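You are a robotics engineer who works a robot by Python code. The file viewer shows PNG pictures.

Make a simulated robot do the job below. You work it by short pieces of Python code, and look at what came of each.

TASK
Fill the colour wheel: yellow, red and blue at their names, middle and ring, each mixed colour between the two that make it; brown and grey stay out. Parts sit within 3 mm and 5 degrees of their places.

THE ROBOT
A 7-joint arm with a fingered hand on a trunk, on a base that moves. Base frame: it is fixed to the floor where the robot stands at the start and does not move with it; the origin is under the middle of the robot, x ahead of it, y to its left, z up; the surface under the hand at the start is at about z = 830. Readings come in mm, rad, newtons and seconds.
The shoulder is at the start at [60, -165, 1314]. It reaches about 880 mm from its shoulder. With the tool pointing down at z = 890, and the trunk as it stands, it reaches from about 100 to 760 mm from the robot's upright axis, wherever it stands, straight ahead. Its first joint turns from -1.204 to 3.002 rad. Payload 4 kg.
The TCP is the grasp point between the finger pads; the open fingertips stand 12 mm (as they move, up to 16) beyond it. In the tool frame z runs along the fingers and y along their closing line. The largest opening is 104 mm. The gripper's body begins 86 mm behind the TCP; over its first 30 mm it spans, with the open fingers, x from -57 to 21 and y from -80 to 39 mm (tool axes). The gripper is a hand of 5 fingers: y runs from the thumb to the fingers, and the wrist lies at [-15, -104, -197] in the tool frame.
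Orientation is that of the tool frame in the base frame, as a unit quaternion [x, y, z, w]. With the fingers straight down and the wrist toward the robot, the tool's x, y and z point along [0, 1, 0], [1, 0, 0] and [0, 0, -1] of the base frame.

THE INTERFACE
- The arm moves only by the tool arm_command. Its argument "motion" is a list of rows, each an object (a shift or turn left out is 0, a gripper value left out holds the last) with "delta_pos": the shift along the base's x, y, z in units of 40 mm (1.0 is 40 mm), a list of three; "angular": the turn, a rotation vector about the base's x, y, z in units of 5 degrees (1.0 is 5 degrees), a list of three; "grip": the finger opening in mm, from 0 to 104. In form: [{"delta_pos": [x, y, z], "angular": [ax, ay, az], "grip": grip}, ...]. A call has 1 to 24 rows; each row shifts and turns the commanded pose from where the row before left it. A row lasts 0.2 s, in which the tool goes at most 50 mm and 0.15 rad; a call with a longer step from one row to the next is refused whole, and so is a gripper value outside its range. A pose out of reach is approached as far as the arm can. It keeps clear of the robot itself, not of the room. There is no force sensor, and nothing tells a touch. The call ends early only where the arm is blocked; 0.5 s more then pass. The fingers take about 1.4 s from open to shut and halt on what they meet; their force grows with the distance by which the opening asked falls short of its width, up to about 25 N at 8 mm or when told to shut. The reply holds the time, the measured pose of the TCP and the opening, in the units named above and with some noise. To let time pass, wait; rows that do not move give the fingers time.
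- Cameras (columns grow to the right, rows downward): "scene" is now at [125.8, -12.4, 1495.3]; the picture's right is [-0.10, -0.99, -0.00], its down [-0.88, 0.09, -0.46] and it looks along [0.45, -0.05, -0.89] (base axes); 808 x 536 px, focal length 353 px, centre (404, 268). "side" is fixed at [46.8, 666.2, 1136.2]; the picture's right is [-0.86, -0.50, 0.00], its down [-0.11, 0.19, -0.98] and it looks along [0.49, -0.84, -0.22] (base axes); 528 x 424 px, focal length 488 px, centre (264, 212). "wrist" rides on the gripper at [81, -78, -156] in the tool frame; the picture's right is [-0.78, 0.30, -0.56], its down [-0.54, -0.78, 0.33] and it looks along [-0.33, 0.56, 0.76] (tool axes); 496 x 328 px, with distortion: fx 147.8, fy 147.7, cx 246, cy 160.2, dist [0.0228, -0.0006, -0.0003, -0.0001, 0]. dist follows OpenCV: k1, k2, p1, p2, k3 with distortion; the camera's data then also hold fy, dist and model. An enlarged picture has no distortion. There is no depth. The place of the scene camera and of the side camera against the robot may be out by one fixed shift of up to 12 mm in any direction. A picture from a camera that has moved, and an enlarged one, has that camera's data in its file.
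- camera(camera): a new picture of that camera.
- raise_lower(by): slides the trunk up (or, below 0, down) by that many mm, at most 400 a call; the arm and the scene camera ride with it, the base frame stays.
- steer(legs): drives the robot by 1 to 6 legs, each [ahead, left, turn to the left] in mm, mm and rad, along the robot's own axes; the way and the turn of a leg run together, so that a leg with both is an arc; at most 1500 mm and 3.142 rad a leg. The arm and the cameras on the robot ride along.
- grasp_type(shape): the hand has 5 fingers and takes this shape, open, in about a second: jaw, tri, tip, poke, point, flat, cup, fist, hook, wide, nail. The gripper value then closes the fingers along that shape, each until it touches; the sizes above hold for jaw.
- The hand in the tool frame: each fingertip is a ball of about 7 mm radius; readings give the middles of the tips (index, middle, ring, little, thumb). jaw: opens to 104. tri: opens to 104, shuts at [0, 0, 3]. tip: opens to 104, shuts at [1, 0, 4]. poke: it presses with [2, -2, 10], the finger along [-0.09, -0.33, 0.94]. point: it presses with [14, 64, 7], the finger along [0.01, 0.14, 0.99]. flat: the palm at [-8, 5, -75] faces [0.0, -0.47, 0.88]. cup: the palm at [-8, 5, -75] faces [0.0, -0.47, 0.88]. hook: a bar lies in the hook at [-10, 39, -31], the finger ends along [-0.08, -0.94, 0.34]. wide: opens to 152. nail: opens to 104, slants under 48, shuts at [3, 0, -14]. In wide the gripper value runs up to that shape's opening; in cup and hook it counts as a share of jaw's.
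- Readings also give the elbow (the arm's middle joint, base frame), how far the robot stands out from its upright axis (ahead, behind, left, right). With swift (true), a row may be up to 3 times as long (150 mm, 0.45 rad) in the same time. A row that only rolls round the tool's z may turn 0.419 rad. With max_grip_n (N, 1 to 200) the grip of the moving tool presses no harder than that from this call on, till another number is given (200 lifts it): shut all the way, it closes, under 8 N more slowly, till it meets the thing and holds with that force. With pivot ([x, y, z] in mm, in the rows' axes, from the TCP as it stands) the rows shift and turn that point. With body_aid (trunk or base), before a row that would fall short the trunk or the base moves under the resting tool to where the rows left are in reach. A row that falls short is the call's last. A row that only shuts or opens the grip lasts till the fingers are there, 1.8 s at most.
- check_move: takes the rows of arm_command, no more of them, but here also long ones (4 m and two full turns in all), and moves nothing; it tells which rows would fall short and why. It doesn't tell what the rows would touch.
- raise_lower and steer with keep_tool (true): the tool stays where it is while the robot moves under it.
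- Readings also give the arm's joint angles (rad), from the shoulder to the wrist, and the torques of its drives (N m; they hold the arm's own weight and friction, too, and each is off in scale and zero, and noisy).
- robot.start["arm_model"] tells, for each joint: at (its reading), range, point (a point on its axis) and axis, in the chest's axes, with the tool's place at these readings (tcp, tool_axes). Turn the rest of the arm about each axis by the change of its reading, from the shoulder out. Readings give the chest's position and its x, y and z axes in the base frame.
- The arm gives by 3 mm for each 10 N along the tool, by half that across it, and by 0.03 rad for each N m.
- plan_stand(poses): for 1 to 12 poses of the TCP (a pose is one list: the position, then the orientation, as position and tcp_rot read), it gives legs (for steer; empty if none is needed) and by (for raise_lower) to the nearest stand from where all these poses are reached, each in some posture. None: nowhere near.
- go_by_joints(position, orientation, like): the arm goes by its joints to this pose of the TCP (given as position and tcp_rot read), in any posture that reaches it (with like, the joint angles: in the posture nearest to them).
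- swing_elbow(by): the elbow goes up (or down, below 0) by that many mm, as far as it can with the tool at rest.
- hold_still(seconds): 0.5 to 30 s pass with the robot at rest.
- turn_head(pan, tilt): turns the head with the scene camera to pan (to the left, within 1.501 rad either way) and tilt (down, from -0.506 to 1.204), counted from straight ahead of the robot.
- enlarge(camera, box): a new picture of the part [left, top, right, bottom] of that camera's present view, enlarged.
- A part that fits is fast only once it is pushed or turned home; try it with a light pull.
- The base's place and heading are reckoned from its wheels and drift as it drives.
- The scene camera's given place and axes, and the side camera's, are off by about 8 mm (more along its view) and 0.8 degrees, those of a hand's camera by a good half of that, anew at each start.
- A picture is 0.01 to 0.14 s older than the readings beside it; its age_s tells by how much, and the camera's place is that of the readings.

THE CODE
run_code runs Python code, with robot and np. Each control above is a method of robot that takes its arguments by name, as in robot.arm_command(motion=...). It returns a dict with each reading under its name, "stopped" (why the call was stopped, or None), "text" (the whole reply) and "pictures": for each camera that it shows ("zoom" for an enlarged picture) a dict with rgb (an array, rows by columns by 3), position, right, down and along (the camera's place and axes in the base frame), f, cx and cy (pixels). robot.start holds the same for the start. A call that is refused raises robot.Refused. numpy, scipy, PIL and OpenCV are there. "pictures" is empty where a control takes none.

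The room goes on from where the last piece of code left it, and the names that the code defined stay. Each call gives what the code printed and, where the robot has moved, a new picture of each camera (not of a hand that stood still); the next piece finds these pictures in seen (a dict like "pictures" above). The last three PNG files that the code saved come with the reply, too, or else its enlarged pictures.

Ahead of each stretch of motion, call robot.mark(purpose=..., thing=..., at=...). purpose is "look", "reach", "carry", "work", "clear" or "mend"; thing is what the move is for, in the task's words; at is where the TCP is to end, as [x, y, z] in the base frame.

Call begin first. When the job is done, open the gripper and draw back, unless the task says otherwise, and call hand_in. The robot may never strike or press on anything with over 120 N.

Request:
begin()

```text
The code runs in /workdir/runs/start0.
time: 0.0
position: [434.8, -290.2, 1140.2]
tcp_rot: [0.707, 0.707, 0.0, -0.001]
gripper_width: 103.7
shape: jaw
fingertips: [[5.8, 58.3, 3.3], [-11.2, 59.6, 3.4], [-28.3, 59.2, 0.0], [-43.3, 56.9, -18.9], [0.6, -58.5, 2.4]]
joint angles: [0.335, 0.703, 0.236, 2.318, 0.808, -1.96, 0.339]
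joint torques: [7.9, 9.24, 3.49, 3.22, -0.4, 0.83, 0.14]
elbow: [160.9, -388.7, 1077.2]
trunk travel left (down, up): [-809.0, 101.0]
robot x, y, heading: [-0.3, 1.9, 0.003]
stands out: [510.0, 240.0, 240.0, 468.0]
chest position: [0.7, -3.4, 1313.9]
chest axes: [[1.0, 0.0, -0.0016], [0.0, 1.0, 0.0031], [0.0016, -0.0031, 1.0]]
head pan, tilt: [-0.105, 1.094]
at 0 s; pictures: scene, wrist, side
```

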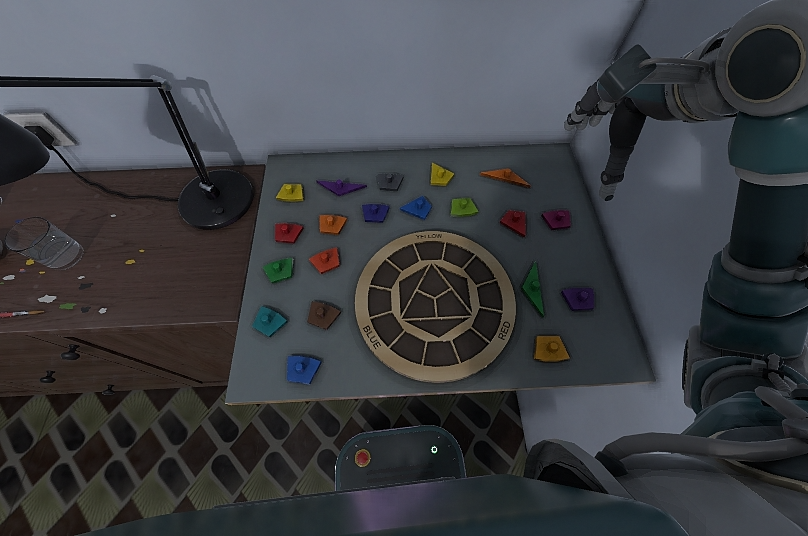

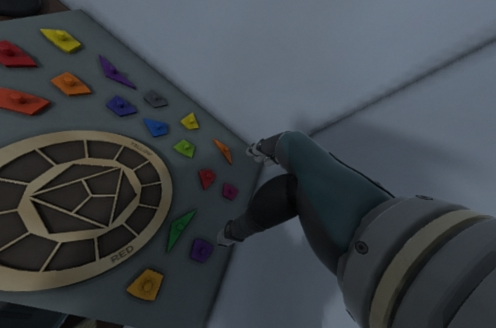

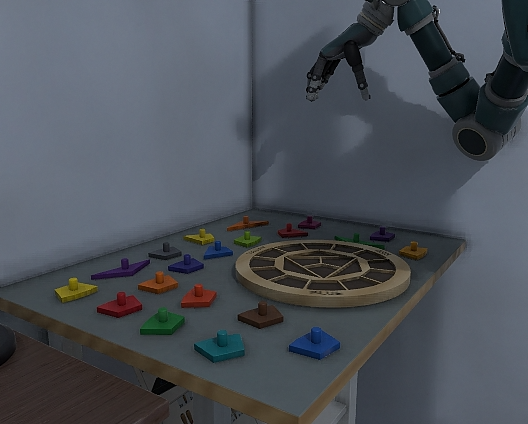

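```python
import numpy as np, cv2, pickle
from PIL import Image
print(robot.start.keys())
print(robot.start['arm_model'])
for k,v in robot.start['pictures'].items():
    print(k,{a:b for a,b in v.items() if a!='rgb'})
r=robot.enlarge(camera='scene',box=[220,130,660,410])
z=r['pictures']['zoom']
print({a:b for a,b in z.items() if a!='rgb'}, z['rgb'].shape)
print(r['text'])
```

```text
dict_keys(['stopped', 'text', 'time', 'position', 'tcp_rot', 'gripper_width', 'shape', 'fingertips', 'joint angles', 'joint torques', 'elbow', 'trunk travel left (down, up)', 'robot x, y, heading', 'stands out', 'chest position', 'chest axes', 'head pan, tilt', 'pictures', 'arm_model'])
{'at': [0.33475, 0.70319, 0.23475, 2.3171, 0.80791, -1.96018, 0.33824], 'range': [[-1.15192, 2.96706], [-0.40143, 2.56563], [-2.56563, 2.56563], [0.03491, 2.51327], [-2.86234, 2.86234], [-2.00713, 2.00713], [-3.00197, 3.00197]], 'point': [[57.9, -90.9, 0.3], [57.9, -160.9, 0.5], [83.6, -227.1, -72.7], [160.9, -385.0, -234.4], [224.2, -365.1, -153.8], [325.7, -297.3, 26.3], [358.9, -297.6, -17.6]], 'axis': [[0.0, -1.0, 0.0031], [-0.9439, -0.001, -0.3301], [0.2518, -0.6489, -0.718], [-0.4272, -0.7403, 0.5192], [0.4667, 0.3113, 0.8278], [0.2646, -0.9423, 0.2051], [0.6035, -0.0041, -0.7973]], 'slides': [False, False, False, False, False, False, False], 'tcp': [430.6, -283.4, -170.8], 'tool_axes': [[-0.0001, 1.0, -0.0052], [1.0, 0.0001, 0.0022], [0.0022, -0.0052, -1.0]]}
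scene {'position': array([ 125.8,  -12.4, 1495.3]), 'right': array([-0.105 , -0.9945, -0.0029]), 'down': array([-0.8845,  0.0947, -0.4569]), 'along': array([ 0.4546, -0.0454, -0.8895]), 'f': 353.4, 'cx': 404.0, 'cy': 268.0, 'age_s': 0.045}
wrist {'position': array([ 357.3, -209.6, 1295.2]), 'right': array([ 0.2985, -0.7767,  0.5547]), 'down': array([-0.7765, -0.5355, -0.332 ]), 'along': array([ 0.5549, -0.3316, -0.763 ]), 'f': 147.8, 'cx': 246.0, 'cy': 160.2, 'fy': 147.7, 'dist': array([ 0.0228, -0.0006, -0.0003, -0.0001,  0.    ]), 'model': 'radial', 'age_s': 0.029}
side {'position': array([  46.8,  666.2, 1136.2]), 'right': array([-0.8638, -0.5039,  0.    ]), 'down': array([-0.11  ,  0.1885, -0.9759]), 'along': array([ 0.4918, -0.8429, -0.2182]), 'f': 488.1, 'cx': 264.0, 'cy': 212.0, 'age_s': 0.067}
{'position': array([ 125.8,  -12.4, 1495.3]), 'right': array([-0.105 , -0.9945, -0.0029]), 'down': array([-0.8845,  0.0947, -0.4569]), 'along': array([ 0.4546, -0.0454, -0.8895]), 'f': 649.0, 'cx': 337.9, 'cy': 264.3, 'age_s': 0.045} (536, 808, 3)
1.84 times; it has an f, cx and cy of its own
at 0 s; pictures: 002_zoom.png
```

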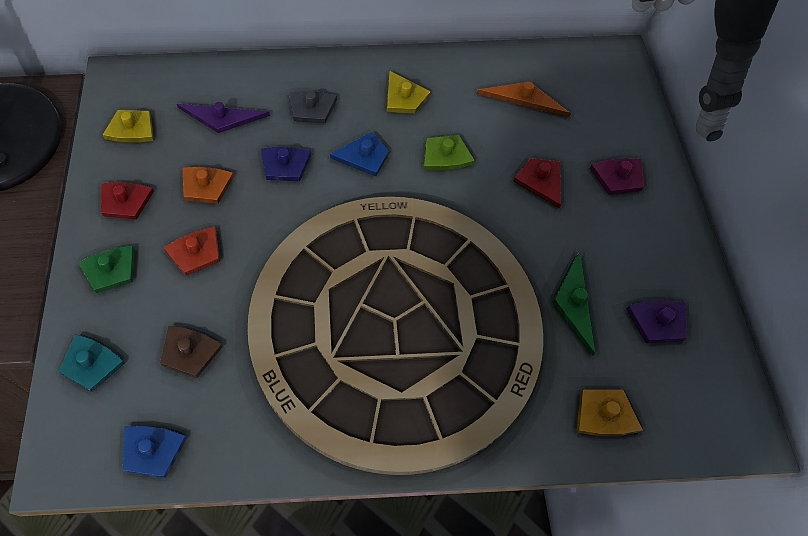

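```python
import os
def tiles(cam,x0,y0,x1,y1,w,h,ov=12):
    out=[]
    xs=np.linspace(x0,x1-w,max(1,int(np.ceil((x1-x0-ov)/(w-ov)))))
    ys=np.linspace(y0,y1-h,max(1,int(np.ceil((y1-y0-ov)/(h-ov)))))
    for y in ys:
        for x in xs:
            r=robot.enlarge(camera=cam,box=[int(x),int(y),int(x)+w,int(y)+h])
            out.append(r['pictures']['zoom'])
    return out
T0=tiles('scene',215,135,665,410,135,90)
print(len(T0),[ (t['f'],t['rgb'].shape) for t in T0[:3]])
S0=tiles('side',0,195,480,400,88,71)
print(len(S0),[ (t['f'],t['rgb'].shape) for t in S0[:3]])
def proj(c,P):
    P=np.asarray(P,float)-c['position']
    x=P@c['right'];y=P@c['down'];z=P@c['along']
    a=x/z;b=y/z
    if 'dist' in c and c['dist'] is not None:
        k1,k2,p1,p2,k3=c['dist'];r2=a*a+b*b
        d=1+k1*r2+k2*r2*r2+k3*r2**3
        a,b=a*d+2*p1*a*b+p2*(r2+2*a*a), b*d+p1*(r2+2*b*b)+2*p2*a*b
    return np.stack([c['cx']+c['f']*a,c['cy']+c.get('fy',c['f'])*b],-1)
def ray(c,uv):
    uv=np.asarray(uv,float)
    a=(uv[...,0]-c['cx'])/c['f'];b=(uv[...,1]-c['cy'])/c.get('fy',c['f'])
    if 'dist' in c and c['dist'] is not None:
        k1,k2,p1,p2,k3=c['dist'];a0,b0=a.copy(),b.copy()
        for _ in range(20):
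            r2=a*a+b*b;d=1+k1*r2+k2*r2*r2+k3*r2**3
            a,b=(a0-2*p1*a*b-p2*(r2+2*a*a))/d,(b0-p1*(r2+2*b*b)-2*p2*a*b)/d
    return a[...,None]*c['right']+b[...,None]*c['down']+c['along']
def back(c,uv,z):
    d=ray(c,uv);t=(z-c['position'][2])/d[...,2]
    return c['position']+d*t[...,None]
def ortho(cs,z,x0,x1,y0,y1,s):
    # rows: x from x1 down to x0 ; cols: y from y1 to y0 ; s px/mm
    X=x1-np.arange(int((x1-x0)*s))/s;Y=y1-np.arange(int((y1-y0)*s))/s
    P=np.stack([X[:,None]+0*Y[None],Y[None]+0*X[:,None],np.full((len(X),len(Y)),z)],-1)
    acc=np.zeros(P.shape);W=np.zeros(P.shape[:2])
    for c in cs:
        uv=proj(c,P).astype(np.float32);h,w=c['rgb'].shape[:2]
        wt=np.clip(np.minimum(np.minimum(uv[...,0],w-1-uv[...,0]),np.minimum(uv[...,1],h-1-uv[...,1])),0,40)
        wt=wt*(((P-c['position'])@c['along'])>0)
        im=cv2.remap(c['rgb'],uv[...,0],uv[...,1],cv2.INTER_LINEAR)
        acc+=im*wt[...,None];W+=wt
    return (acc/np.maximum(W,1e-6)[...,None]).astype(np.uint8)
def gam(im,g=0.6): return (255*(im/255.)**g).astype(np.uint8)
O=ortho(T0,838,200,740,-450,270,2)
Image.fromarray(gam(O,.7)).save('o.png')
```

```text
16 [(2104.6, (536, 808, 3)), (2104.6, (536, 808, 3)), (2104.6, (536, 808, 3))]
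28 [(2914.6, (424, 528, 3)), (2914.6, (424, 528, 3)), (2914.6, (424, 528, 3))]
at 0 s; pictures: o.png
```

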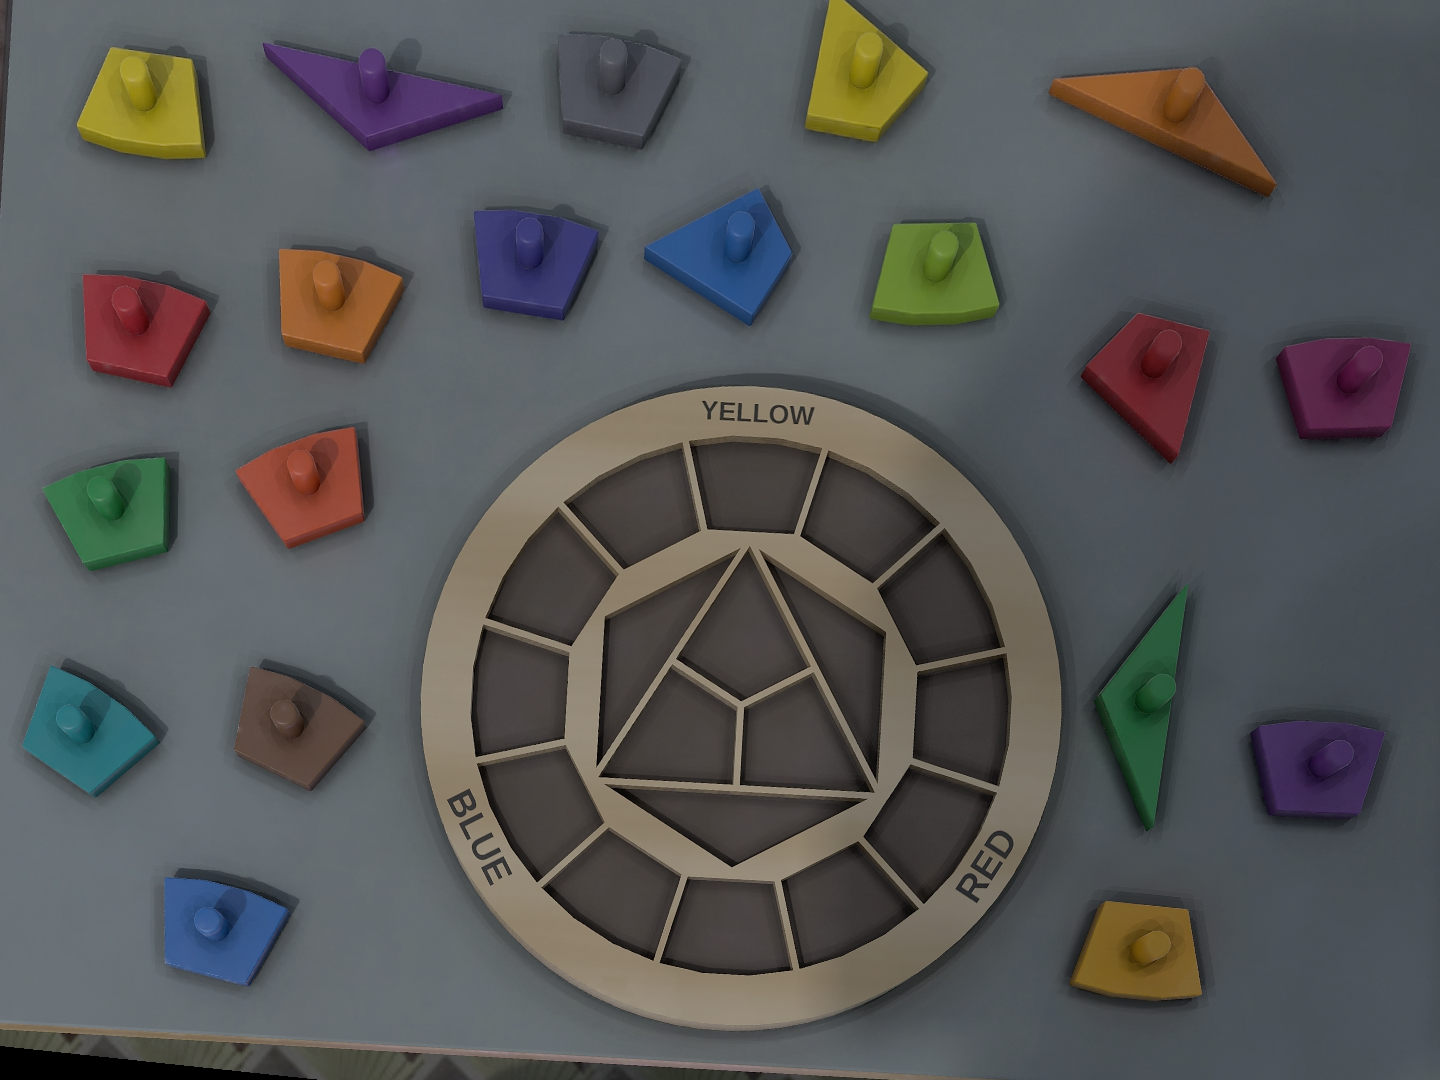

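```python
def mosaic(cs,base,box,s):
    x0,y0,x1,y1=box
    c=dict(base);c.pop('dist',None);c.pop('fy',None)
    c['f']=base['f']*s;c['cx']=(base['cx']-x0)*s;c['cy']=(base['cy']-y0)*s
    w=int((x1-x0)*s);h=int((y1-y0)*s)
    uv=np.stack(np.meshgrid(np.arange(w),np.arange(h)),-1).astype(float)
    P=c['position']+ray(c,uv)*1000
    acc=np.zeros((h,w,3));W=np.zeros((h,w))
    for t in cs:
        q=proj(t,P).astype(np.float32);hh,ww=t['rgb'].shape[:2]
        wt=np.clip(np.minimum(np.minimum(q[...,0],ww-1-q[...,0]),np.minimum(q[...,1],hh-1-q[...,1])),0,40)
        acc+=cv2.remap(t['rgb'],q[...,0],q[...,1],cv2.INTER_LINEAR)*wt[...,None];W+=wt
    c['rgb']=(acc/np.maximum(W,1e-6)[...,None]).astype(np.uint8)
    return c
P0=robot.start['pictures']
MS=mosaic(S0,P0['side'],(0,195,480,400),6)
MT=mosaic(T0,P0['scene'],(215,135,665,410),6)
Image.fromarray(gam(MS['rgb'][:,:1500],.7)).save('a.png')
Image.fromarray(gam(MS['rgb'][:900,1300:],.7)).save('b.png')
Image.fromarray(gam(cv2.resize(P0['wrist']['rgb'],None,fx=3,fy=3,interpolation=cv2.INTER_CUBIC),.7)).save('c.png')
```

```text
at 0 s; pictures: a.png, b.png, c.png
```

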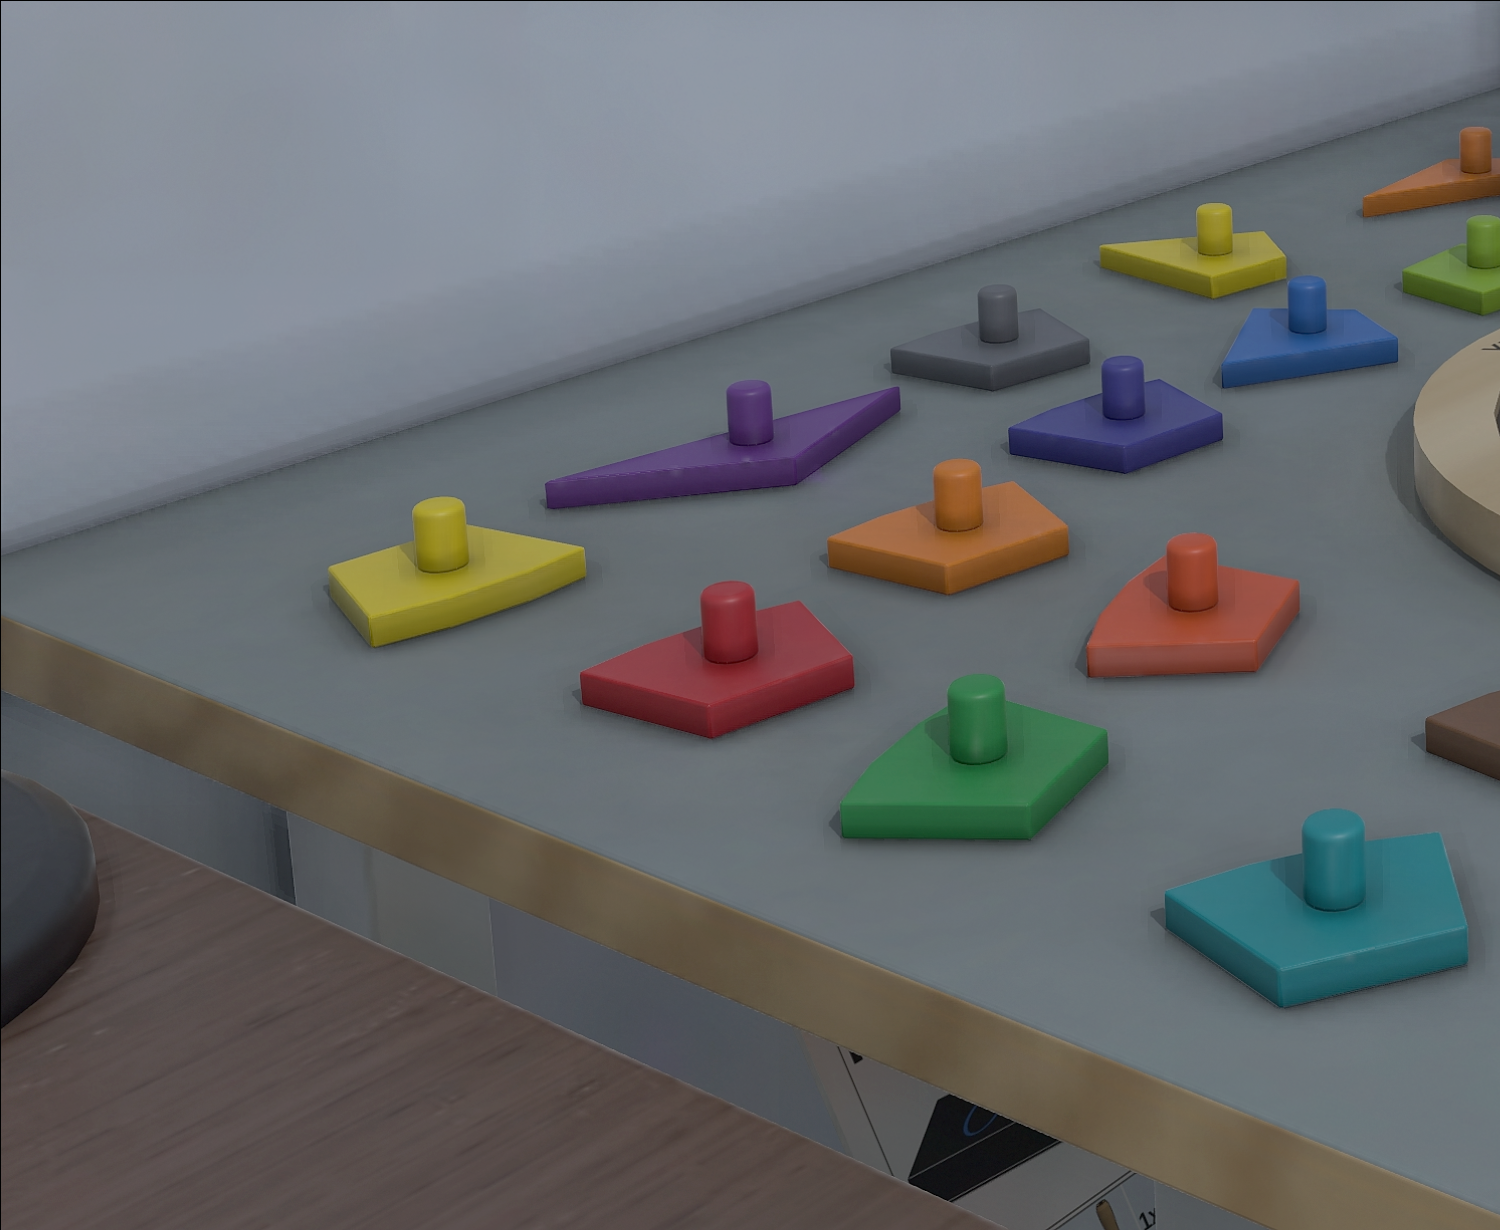

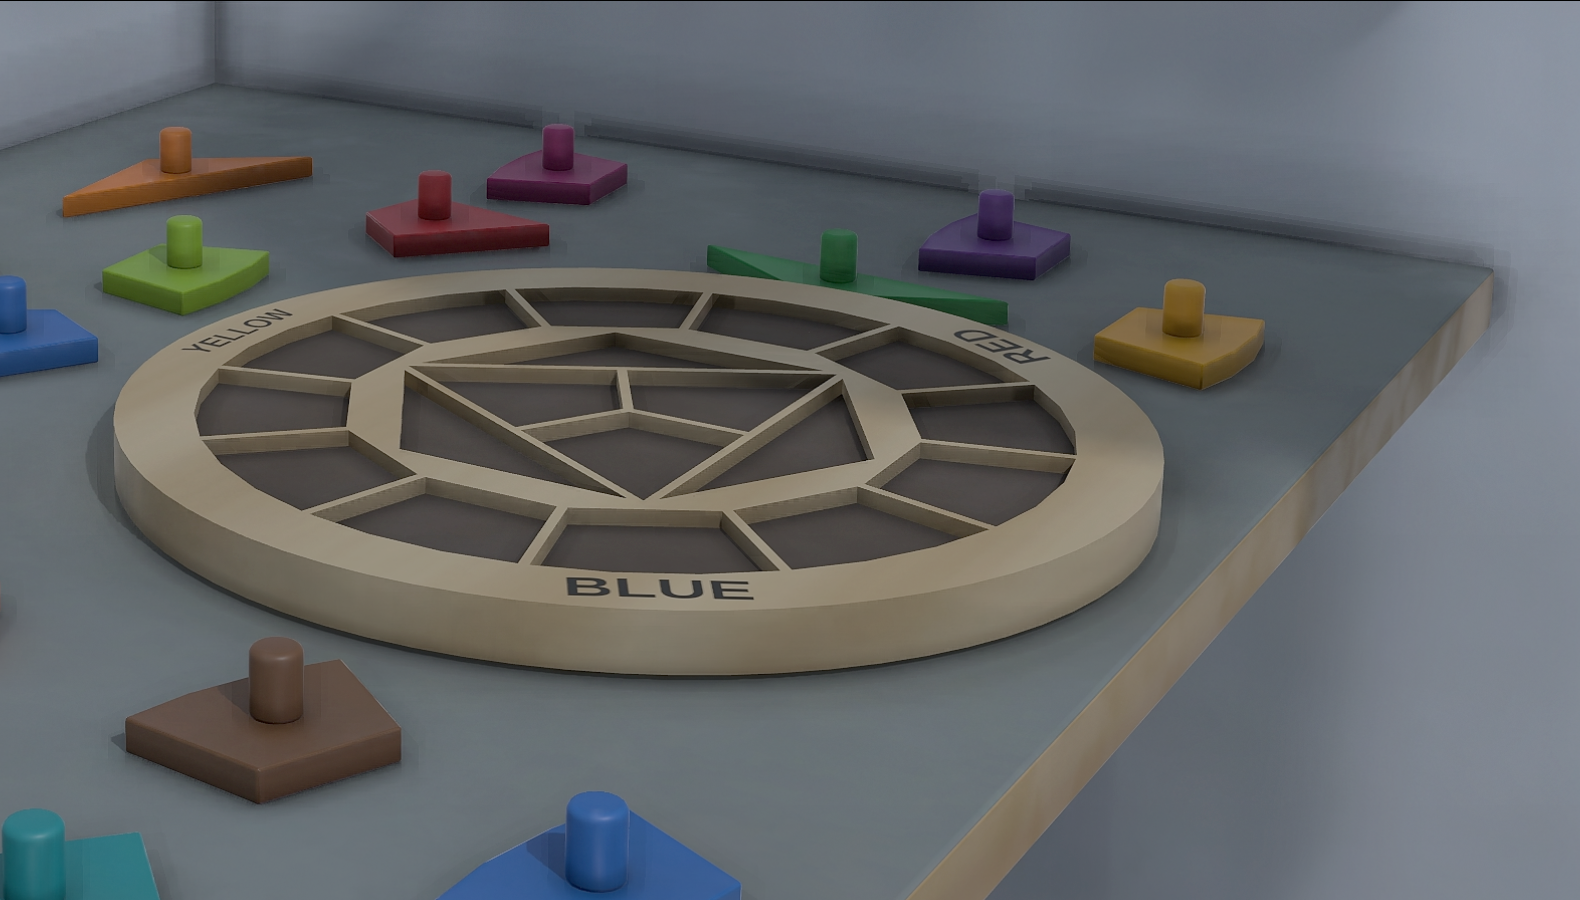

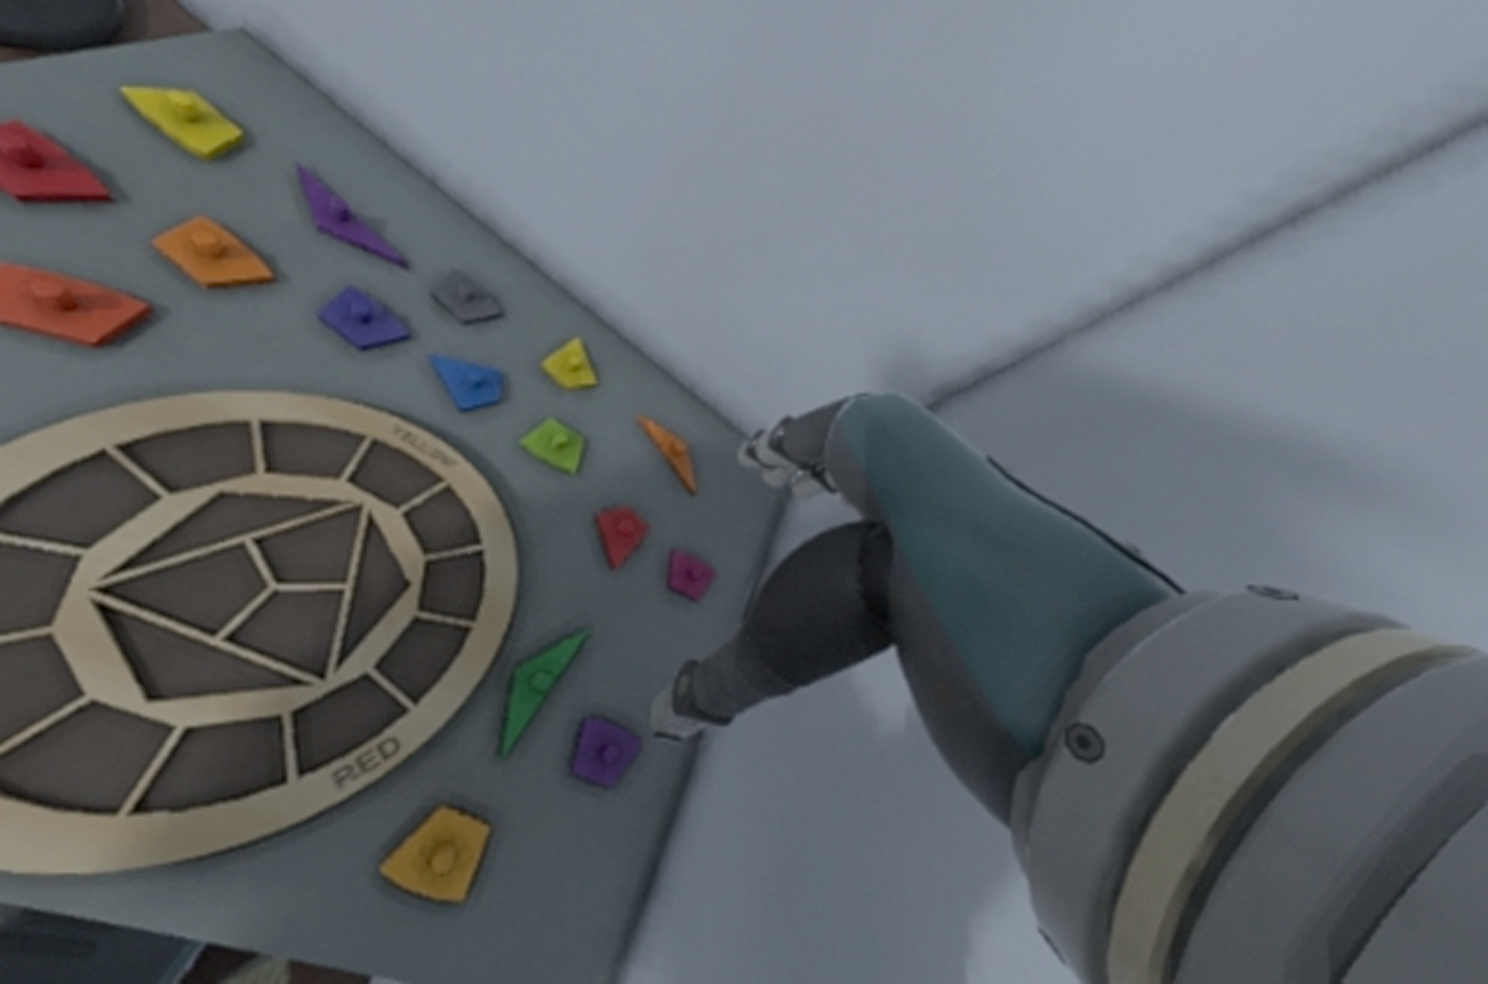

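```python
def tri(obs):
    A=np.zeros((3,3));b=np.zeros(3)
    for c,uv in obs:
        d=ray(c,np.array(uv,float));d/=np.linalg.norm(d);M=np.eye(3)-np.outer(d,d);A+=M;b+=M@c['position']
    P=np.linalg.solve(A,b);res=[]
    for c,uv in obs:
        d=ray(c,np.array(uv,float));d/=np.linalg.norm(d);res.append((np.eye(3)-np.outer(d,d))@(c['position']-P))
    return P,np.round(res,1)
def o2uv(col,row): return proj(MT,[740-row/2,270-col/2,838])
np.set_printoptions(suppress=True,precision=2,linewidth=160)
for n,o,s,w in [('centre',(741,706),(1929,411),(272,586)),('yel knob',(134,67),(439,505),(183,103)),('ytri knob',(869,43),(1214,209),(574,360)),('amber',(1157,944),(2484,285),(440,858)),('blue',(208,920),(1897,803),None),('mag',(1368,360),(1858,129),(692,572))]:
    ob=[(MT,o2uv(*o)),(MS,s)]
    print(n,*tri(ob))
    if w: print('   w',*tri(ob+[(P0['wrist'],np.array(w)/3)]))
H1=robot.enlarge(camera='scene',box=[540,90,675,210])['pictures']['zoom']
H2=robot.enlarge(camera='side',box=[295,35,383,106])['pictures']['zoom']
H3=robot.enlarge(camera='wrist',box=[190,120,310,260])['pictures']['zoom']
from scipy.spatial.transform import Rotation as Rot
def tips(r): return np.array(r['position'])+Rot.from_quat(r['tcp_rot']).apply(np.array(r['fingertips']))
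def draw_tips(c,r):
    im=gam(c['rgb'],.6).copy()
    for p in tips(r):
        u=proj(c,p);rad=7*c['f']/((p-c['position'])@c['along'])
        cv2.circle(im,(int(u[0]),int(u[1])),int(rad),(255,0,0),1)
    return im
for n,h in zip('abc',(H1,H2,H3)): Image.fromarray(draw_tips(h,robot.start)).save(n+'.png')
print({a:b for a,b in H3.items() if a!='rgb'})
```

```text
centre [376.74 -98.23 858.42] [[ 1.9  0.6  0.7]
 [-1.9 -0.6 -0.7]]
   w [ 378.19 -101.18  856.21] [[ 1.5  3.1  0.2]
 [-1.9 -0.9  0.3]
 [ 0.4 -2.2 -0.5]]
yel knob [675.69 190.87 867.63] [[ 2.4  1.6  2.6]
 [-2.4 -1.6 -2.6]]
   w [676.58 187.9  862.23] [[ 3.9  5.5  5.2]
 [-0.1 -1.   1.4]
 [-3.8 -4.5 -6.7]]
ytri knob [ 688.1  -158.76  866.69] [[ 2.7  1.4  2.1]
 [-2.7 -1.4 -2.1]]
   w [ 685.27 -159.02  865.45] [[ 4.9  1.8  4. ]
 [-0.5 -0.2 -0.6]
 [-4.4 -1.6 -3.4]]
amber [ 261.84 -297.12  863.48] [[ 0.6  0.1  0.1]
 [-0.6 -0.1 -0.1]]
   w [ 264.04 -295.21  862.76] [[-1.5 -1.9  0.5]
 [-3.  -0.9  1. ]
 [ 4.6  2.9 -1.5]]
blue [271.47 157.65 866.68] [[ 1.6  0.5  0.5]
 [-1.6 -0.5 -0.5]]
mag [ 539.99 -397.85  864.71] [[ 1.8  0.6  0.8]
 [-1.8 -0.6 -0.8]]
   w [ 534.53 -388.45  868.42] [[ 2.5 -4.4  4.3]
 [-1.   0.  -1.9]
 [-1.5  4.3 -2.4]]
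{'position': array([ 357.3, -209.6, 1295.2]), 'right': array([ 0.3 , -0.78,  0.55]), 'down': array([-0.78, -0.54, -0.33]), 'along': array([ 0.55, -0.33, -0.76]), 'f': 344.7, 'cx': 238.7, 'cy': 93.5, 'age_s': 0.029}
at 0 s; pictures: a.png, b.png, c.png
```

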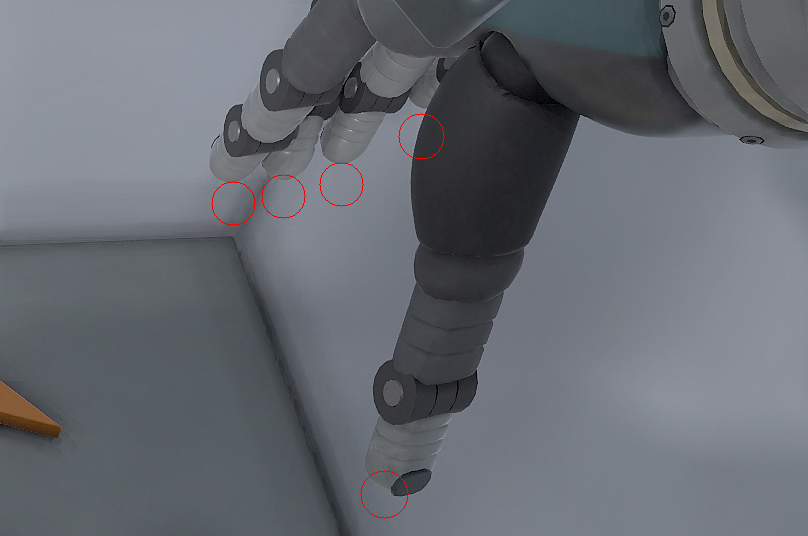

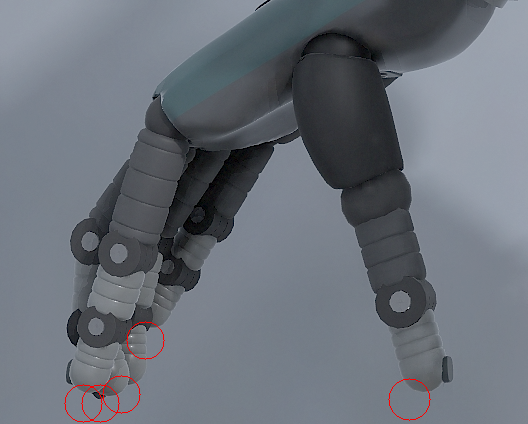

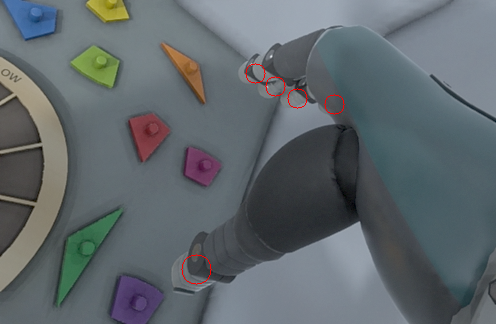

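```python
from scipy.optimize import least_squares
from scipy.ndimage import map_coordinates, gaussian_filter, gaussian_filter1d
def R2(a): return np.array([[np.cos(a),-np.sin(a)],[np.sin(a),np.cos(a)]])
def isect(l1,l2):
    A=np.array([[np.cos(l1[0]),np.sin(l1[0])],[np.cos(l2[0]),np.sin(l2[0])]]);return np.linalg.solve(A,[l1[1],l2[1]])
d2r=np.pi/180
def poly_lines(L): return np.array([isect(L[i-1],L[i]) for i in range(len(L))])
def ring_poly(r1,r2,w,n=4):
    # CCW; axis along +u
    a=15*d2r
    p0=isect((np.pi,-r1),(-a-np.pi/2,-w))
    b=a-np.arcsin(w/r2)
    arc=[[r2*np.cos(t),r2*np.sin(t)] for t in np.linspace(-b,b,n+1)]
    return np.array([p0]+arc+[[p0[0],-p0[1]]])
def kite_poly(ri,w):
    return poly_lines([(-150*d2r,-w),(-60*d2r,ri),(60*d2r,ri),(150*d2r,-w)])
def tri_poly(rb,ah):
    return poly_lines([(np.pi,-rb),(-30*d2r,ah),(30*d2r,ah)])
def centroid(p):
    q=np.roll(p,-1,0);cr=p[:,0]*q[:,1]-p[:,1]*q[:,0];return ((p+q)*cr[:,None]).sum(0)/(3*cr.sum())
def pockets(G):
    out=[]
    rp=ring_poly(G['r1'],G['r2'],G['w']);kp=kite_poly(G['ki'],G['kw']);tp=tri_poly(G['tb'],G['ah'])
    for k in range(12): out.append(rp@R2(-30*k*d2r).T)
    for k in range(3): out.append(kp@R2(-120*k*d2r).T)
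    for k in range(3): out.append(tp@R2((-60-120*k)*d2r).T)
    return out
def samp_poly(p,counts):
    P=[];N=[]
    for i,n in enumerate(counts):
        a,b=p[i],p[(i+1)%len(p)];t=np.linspace(.17,.83,n) if n>1 else np.array([.5])
        e=(b-a)/np.linalg.norm(b-a)
        P.append(a+(b-a)*t[:,None]);N.append(np.tile([e[1],-e[0]],(n,1)))
    return np.vstack(P),np.vstack(N)
CNT={7:[5,2,2,2,2,5,5],4:[4,6,6,4],3:[10,6,6]}
def board_pts(G):
    P=[];N=[]
    for p in pockets(G):
        a,n=samp_poly(p,CNT[len(p)]);P.append(a);N.append(-n)   # N: out of the material
    t=np.arange(120)*3*d2r;c=np.stack([np.cos(t),np.sin(t)],1)
    P.append(c*G['R']);N.append(c)
    P=np.vstack(P);N=np.vstack(N);M=R2(G['phi']*d2r)
    P=P@M.T+[G['bx'],G['by']];N=N@M.T
    return np.c_[P,np.full(len(P),G['zb'])],np.c_[N,np.zeros(len(N))]
def adj(c,d):
    c=dict(c);Rr=Rot.from_rotvec(np.asarray(d[3:])*d2r)
    c['position']=c['position']+d[:3]
    for k in('right','down','along'): c[k]=Rr.apply(c[k])
    return c
def orth(c):
    c=dict(c);M=np.array([c['right'],c['down'],c['along']]);U,_,V=np.linalg.svd(M);M=U@V
    c['right'],c['down'],c['along']=M;return c
def prep(c,sig=1.0):
    c=orth(c);c['fl']=cv2.GaussianBlur(c['rgb'].astype(np.float32),(0,0),sig);return c
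def normals2d(c,P,N):
    T=np.cross([0,0,1],N) if N.shape[1]==3 else None
    u=proj(c,P);t=proj(c,P+T*.1)-u;n=np.stack([t[:,1],-t[:,0]],1);n/=np.linalg.norm(n,axis=1)[:,None]
    s=np.sign(((proj(c,P+N*.1)-u)*n).sum(1));return u,n*s[:,None]
def profiles(c,u,n,rng,img='fl'):
    s=np.arange(-rng,rng+.01,.5);t=np.stack([-n[:,1],n[:,0]],1)
    acc=0
    for o in(-2,0,2):
        q=(u[:,None]+n[:,None]*s[None,:,None]+t[:,None]*o-.5).astype(np.float32)
        acc=acc+cv2.remap(c[img],q[...,0],q[...,1],cv2.INTER_LINEAR,borderMode=cv2.BORDER_REPLICATE)/3
    return s,acc
def peak(s,g,prior=None):
    gg=g if prior is None else g*np.exp(-.5*(s/prior)**2)
    i=np.clip(gg.argmax(1),1,len(s)-2);k=np.arange(len(g))
    a,b,cc=g[k,i-1],g[k,i],g[k,i+1];den=a-2*b+cc
    off=np.clip(np.where(den<-1e-9,.5*(a-cc)/np.where(den<-1e-9,den,-1),0),-1,1)
    return s[i]+off*.5,b,(i>1)&(i<len(s)-2)
def board_meas(c,G,rng,thr=1.0):
    P,N=board_pts(G);u,n=normals2d(c,P,N);s,pr=profiles(c,u,n,rng)
    L=pr[...,0]*.6+pr[...,1]*.4;g=-np.gradient(L,axis=1)*2
    d,st,ok=peak(s,g,rng*.8);h,w=c['rgb'].shape[:2]
    ok&=(st>thr)&(u[:,0]>rng)&(u[:,1]>rng)&(u[:,0]<w-rng)&(u[:,1]<h-rng)
    return np.where(ok)[0],(u+n*d[:,None])[ok],n[ok]
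def overlay(c,polys,g=.7,col=(255,0,0)):
    im=gam(c['rgb'],g).copy()
    for p in polys:
        u=proj(c,p)-.5;cv2.polylines(im,[np.round(u*16).astype(np.int32)],True,col,1,cv2.LINE_AA,4)
    return im
def board_polys(G,z=None):
    M=R2(G['phi']*d2r);t=np.arange(120)*3*d2r
    return [np.c_[p@M.T+[G['bx'],G['by']],np.full(len(p),G['zb'] if z is None else z)] for p in pockets(G)+[np.stack([np.cos(t),np.sin(t)],1)*G['R']]]
# mosaic was built on index coordinates; fine to 0.5 px
CT=prep(MT);CS=prep(MS)
p=back(MT,o2uv(741,706),850);sc=(1495.3-850)/(1495.3-838)
G=dict(bx=p[0],by=p[1],zb=850,phi=-2.6,R=160*sc,r1=87*sc,r2=134.5*sc,w=1.7,ki=39.8*sc,kw=1.7,tb=43.2*sc,ah=71*sc)
Image.fromarray(overlay(CT,board_polys(G))[500:1550,750:1900]).save('a.png')
Image.fromarray(overlay(CS,board_polys(G))[150:800,1350:2550]).save('b.png')
```

```text
at 0 s; pictures: a.png, b.png
```

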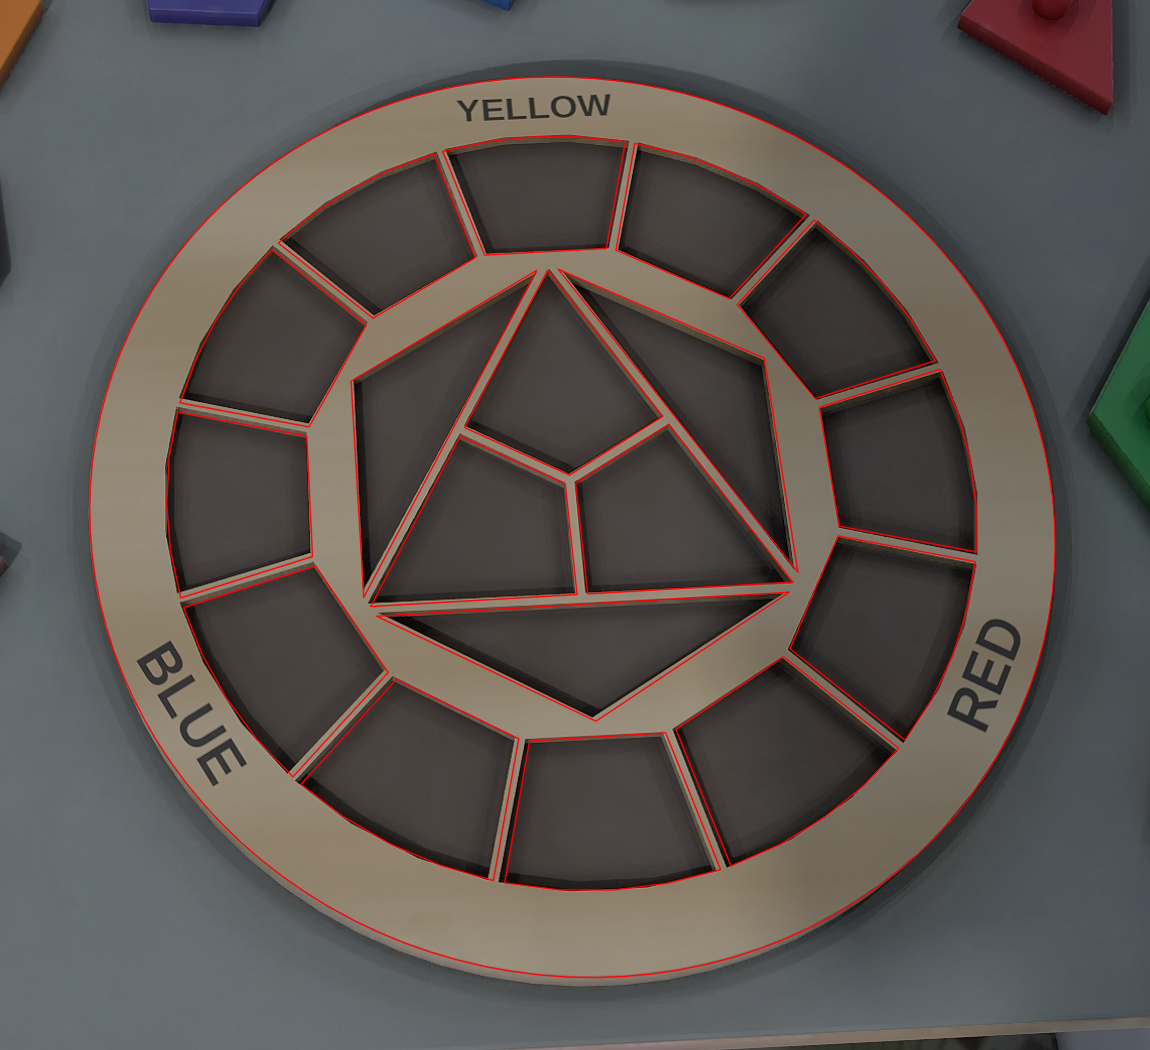

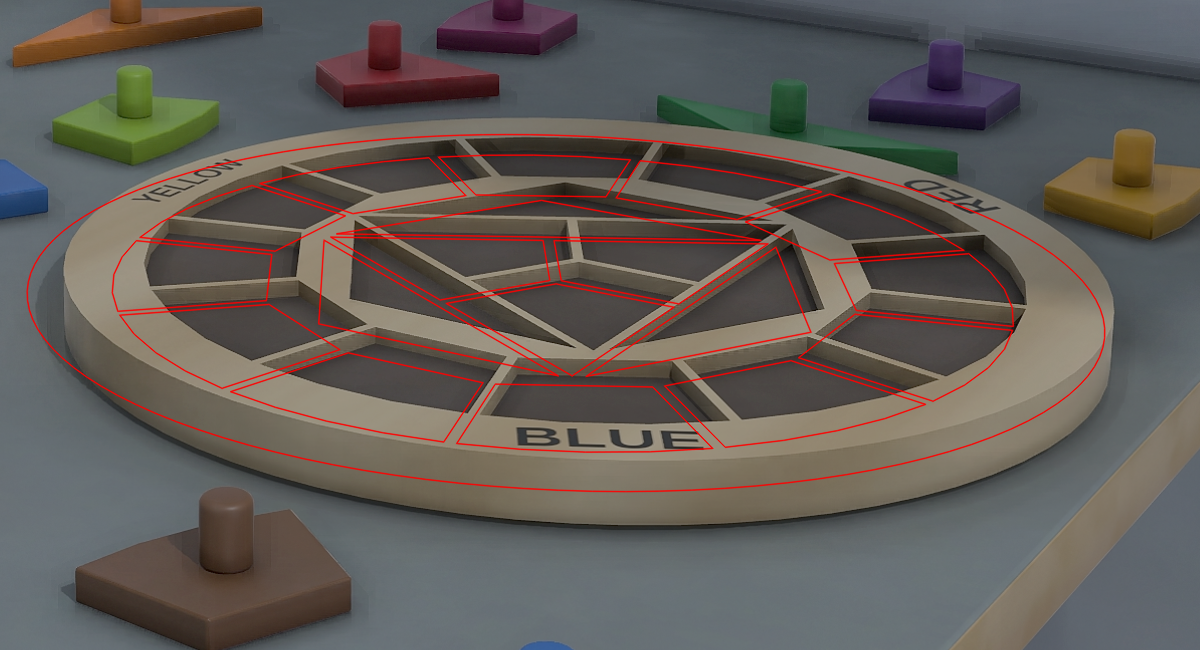

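```python
def virt(cs,target,f,w,h,up=None):
    b=orth(cs[0]);al=np.asarray(target,float)-b['position'];al/=np.linalg.norm(al)
    rt=b['right']-al*(b['right']@al);rt/=np.linalg.norm(rt);dn=np.cross(al,rt)
    c=dict(position=b['position'].copy(),right=rt,down=dn,along=al,f=f,cx=w/2,cy=h/2)
    return fill(cs,c,w,h)
def fill(cs,c,w,h):
    uv=np.stack(np.meshgrid(np.arange(w)+.5,np.arange(h)+.5),-1)
    D=ray(c,uv).astype(np.float32)
    acc=np.zeros((h,w,3),np.float32);W=np.zeros((h,w),np.float32)
    for t in cs:
        t=orth(t);t['position']=np.zeros(3)
        q=(proj(t,D)-.5).astype(np.float32);hh,ww=t['rgb'].shape[:2]
        wt=np.clip(np.minimum(np.minimum(q[...,0],ww-1-q[...,0]),np.minimum(q[...,1],hh-1-q[...,1])),0,40)*((D@t['along'])>0)
        acc+=cv2.remap(t['rgb'],q[...,0],q[...,1],cv2.INTER_LINEAR)*wt[...,None];W+=wt
    c=dict(c);c['rgb']=(acc/np.maximum(W,1e-6)[...,None]+.5).astype(np.uint8);return c
def mosaic(cs,base,box,s):
    x0,y0,x1,y1=box;b=orth(cs[0])
    c={k:b[k] for k in('position','right','down','along')}
    c['f']=base['f']*s;c['cx']=(base['cx']-x0)*s;c['cy']=(base['cy']-y0)*s
    return fill(cs,c,int((x1-x0)*s),int((y1-y0)*s))
MS=mosaic(S0,P0['side'],(0,195,480,400),6);MT=mosaic(T0,P0['scene'],(215,135,665,410),6)
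CT=prep(MT);CS=prep(MS)
_rp=ring_poly
def ring_poly(r1,r2,w,n=3): return _rp(r1,r2,w,n)
CNT={6:[5,2,2,2,5,5],4:[4,6,6,4],3:[10,6,6]}
# rough side alignment from clicked board points
pl=board_polys(G)
cl=[((G['bx'],G['by'],850),(1929,411))]
cl+=[(pl[12][2],(1350+358,150+219)),(pl[13][2],(1350+788,150+228)),(pl[14][2],(1350+595,150+346))]
fs=least_squares(lambda d:np.r_[np.concatenate([proj(adj(CS,d),p)-u for p,u in cl])/3,d[:3]/10,d[3:]/.8],np.zeros(6));dS=fs.x;print(dS,fs.fun)
keys=['bx','by','phi','R','r1','r2','w','ki','kw','tb','ah']
dT=np.zeros(6)
for it,rng in enumerate([8,6,5,4,4]):
    ms=[board_meas(adj(CT,dT),G,rng),board_meas(adj(CS,dS),G,rng)]
    def unpack(x):
        g=dict(G);g.update(zip(keys,x[:len(keys)]));k=len(keys)
        return g,np.r_[0,0,0,x[k:k+2],0],x[k+2:k+8]
    def res(x):
        g,a,b=unpack(x);P,_=board_pts(g)
        return np.concatenate([((proj(adj(c,d),P[i])-u)*n).sum(1) for c,d,(i,u,n) in zip((CT,CS),(a,b),ms)])
    f=least_squares(res,np.r_[[G[k] for k in keys],dT[3:5],dS],loss='cauchy',f_scale=.5)
    G,dT,dS=unpack(f.x);print(len(f.fun),np.median(abs(f.fun)),dT,dS)
print({k:round(float(v),2) for k,v in G.items()})
Image.fromarray(overlay(adj(CT,dT),board_polys(G))[500:1550,750:1900]).save('a.png')
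Image.fromarray(overlay(adj(CS,dS),board_polys(G))[150:800,1350:2550]).save('b.png')
```

```text
[-5.1  14.16 -8.77 -0.41 -0.11  0.41] [ 0.   -0.1  -0.45 -0.45  0.26 -0.7   0.14  1.2  -0.51  1.42 -0.88 -0.52 -0.14  0.52]
985 0.07235574060319871 [ 0.    0.    0.    0.13 -0.36  0.  ] [ 1.27 28.19  4.41  0.12  0.14 -0.01]
996 0.05683467897746777 [ 0.    0.    0.    0.13 -0.36  0.  ] [ 1.46 27.95  4.23  0.12  0.14 -0.01]
994 0.055734956212042205 [ 0.    0.    0.    0.13 -0.35  0.  ] [ 1.41 27.91  4.22  0.12  0.14 -0.01]
996 0.05634994493133079 [ 0.    0.    0.    0.13 -0.36  0.  ] [ 1.42 27.93  4.24  0.12  0.14 -0.01]
996 0.05600396474272204 [ 0.    0.    0.    0.13 -0.36  0.  ] [ 1.42 27.94  4.24  0.12  0.14 -0.01]
{'bx': 387.22, 'by': -97.43, 'zb': 850.0, 'phi': -3.25, 'R': 157.52, 'r1': 85.72, 'r2': 133.13, 'w': 1.6, 'ki': 39.36, 'kw': 1.61, 'tb': 42.56, 'ah': 69.32}
at 0 s; pictures: a.png, b.png
```

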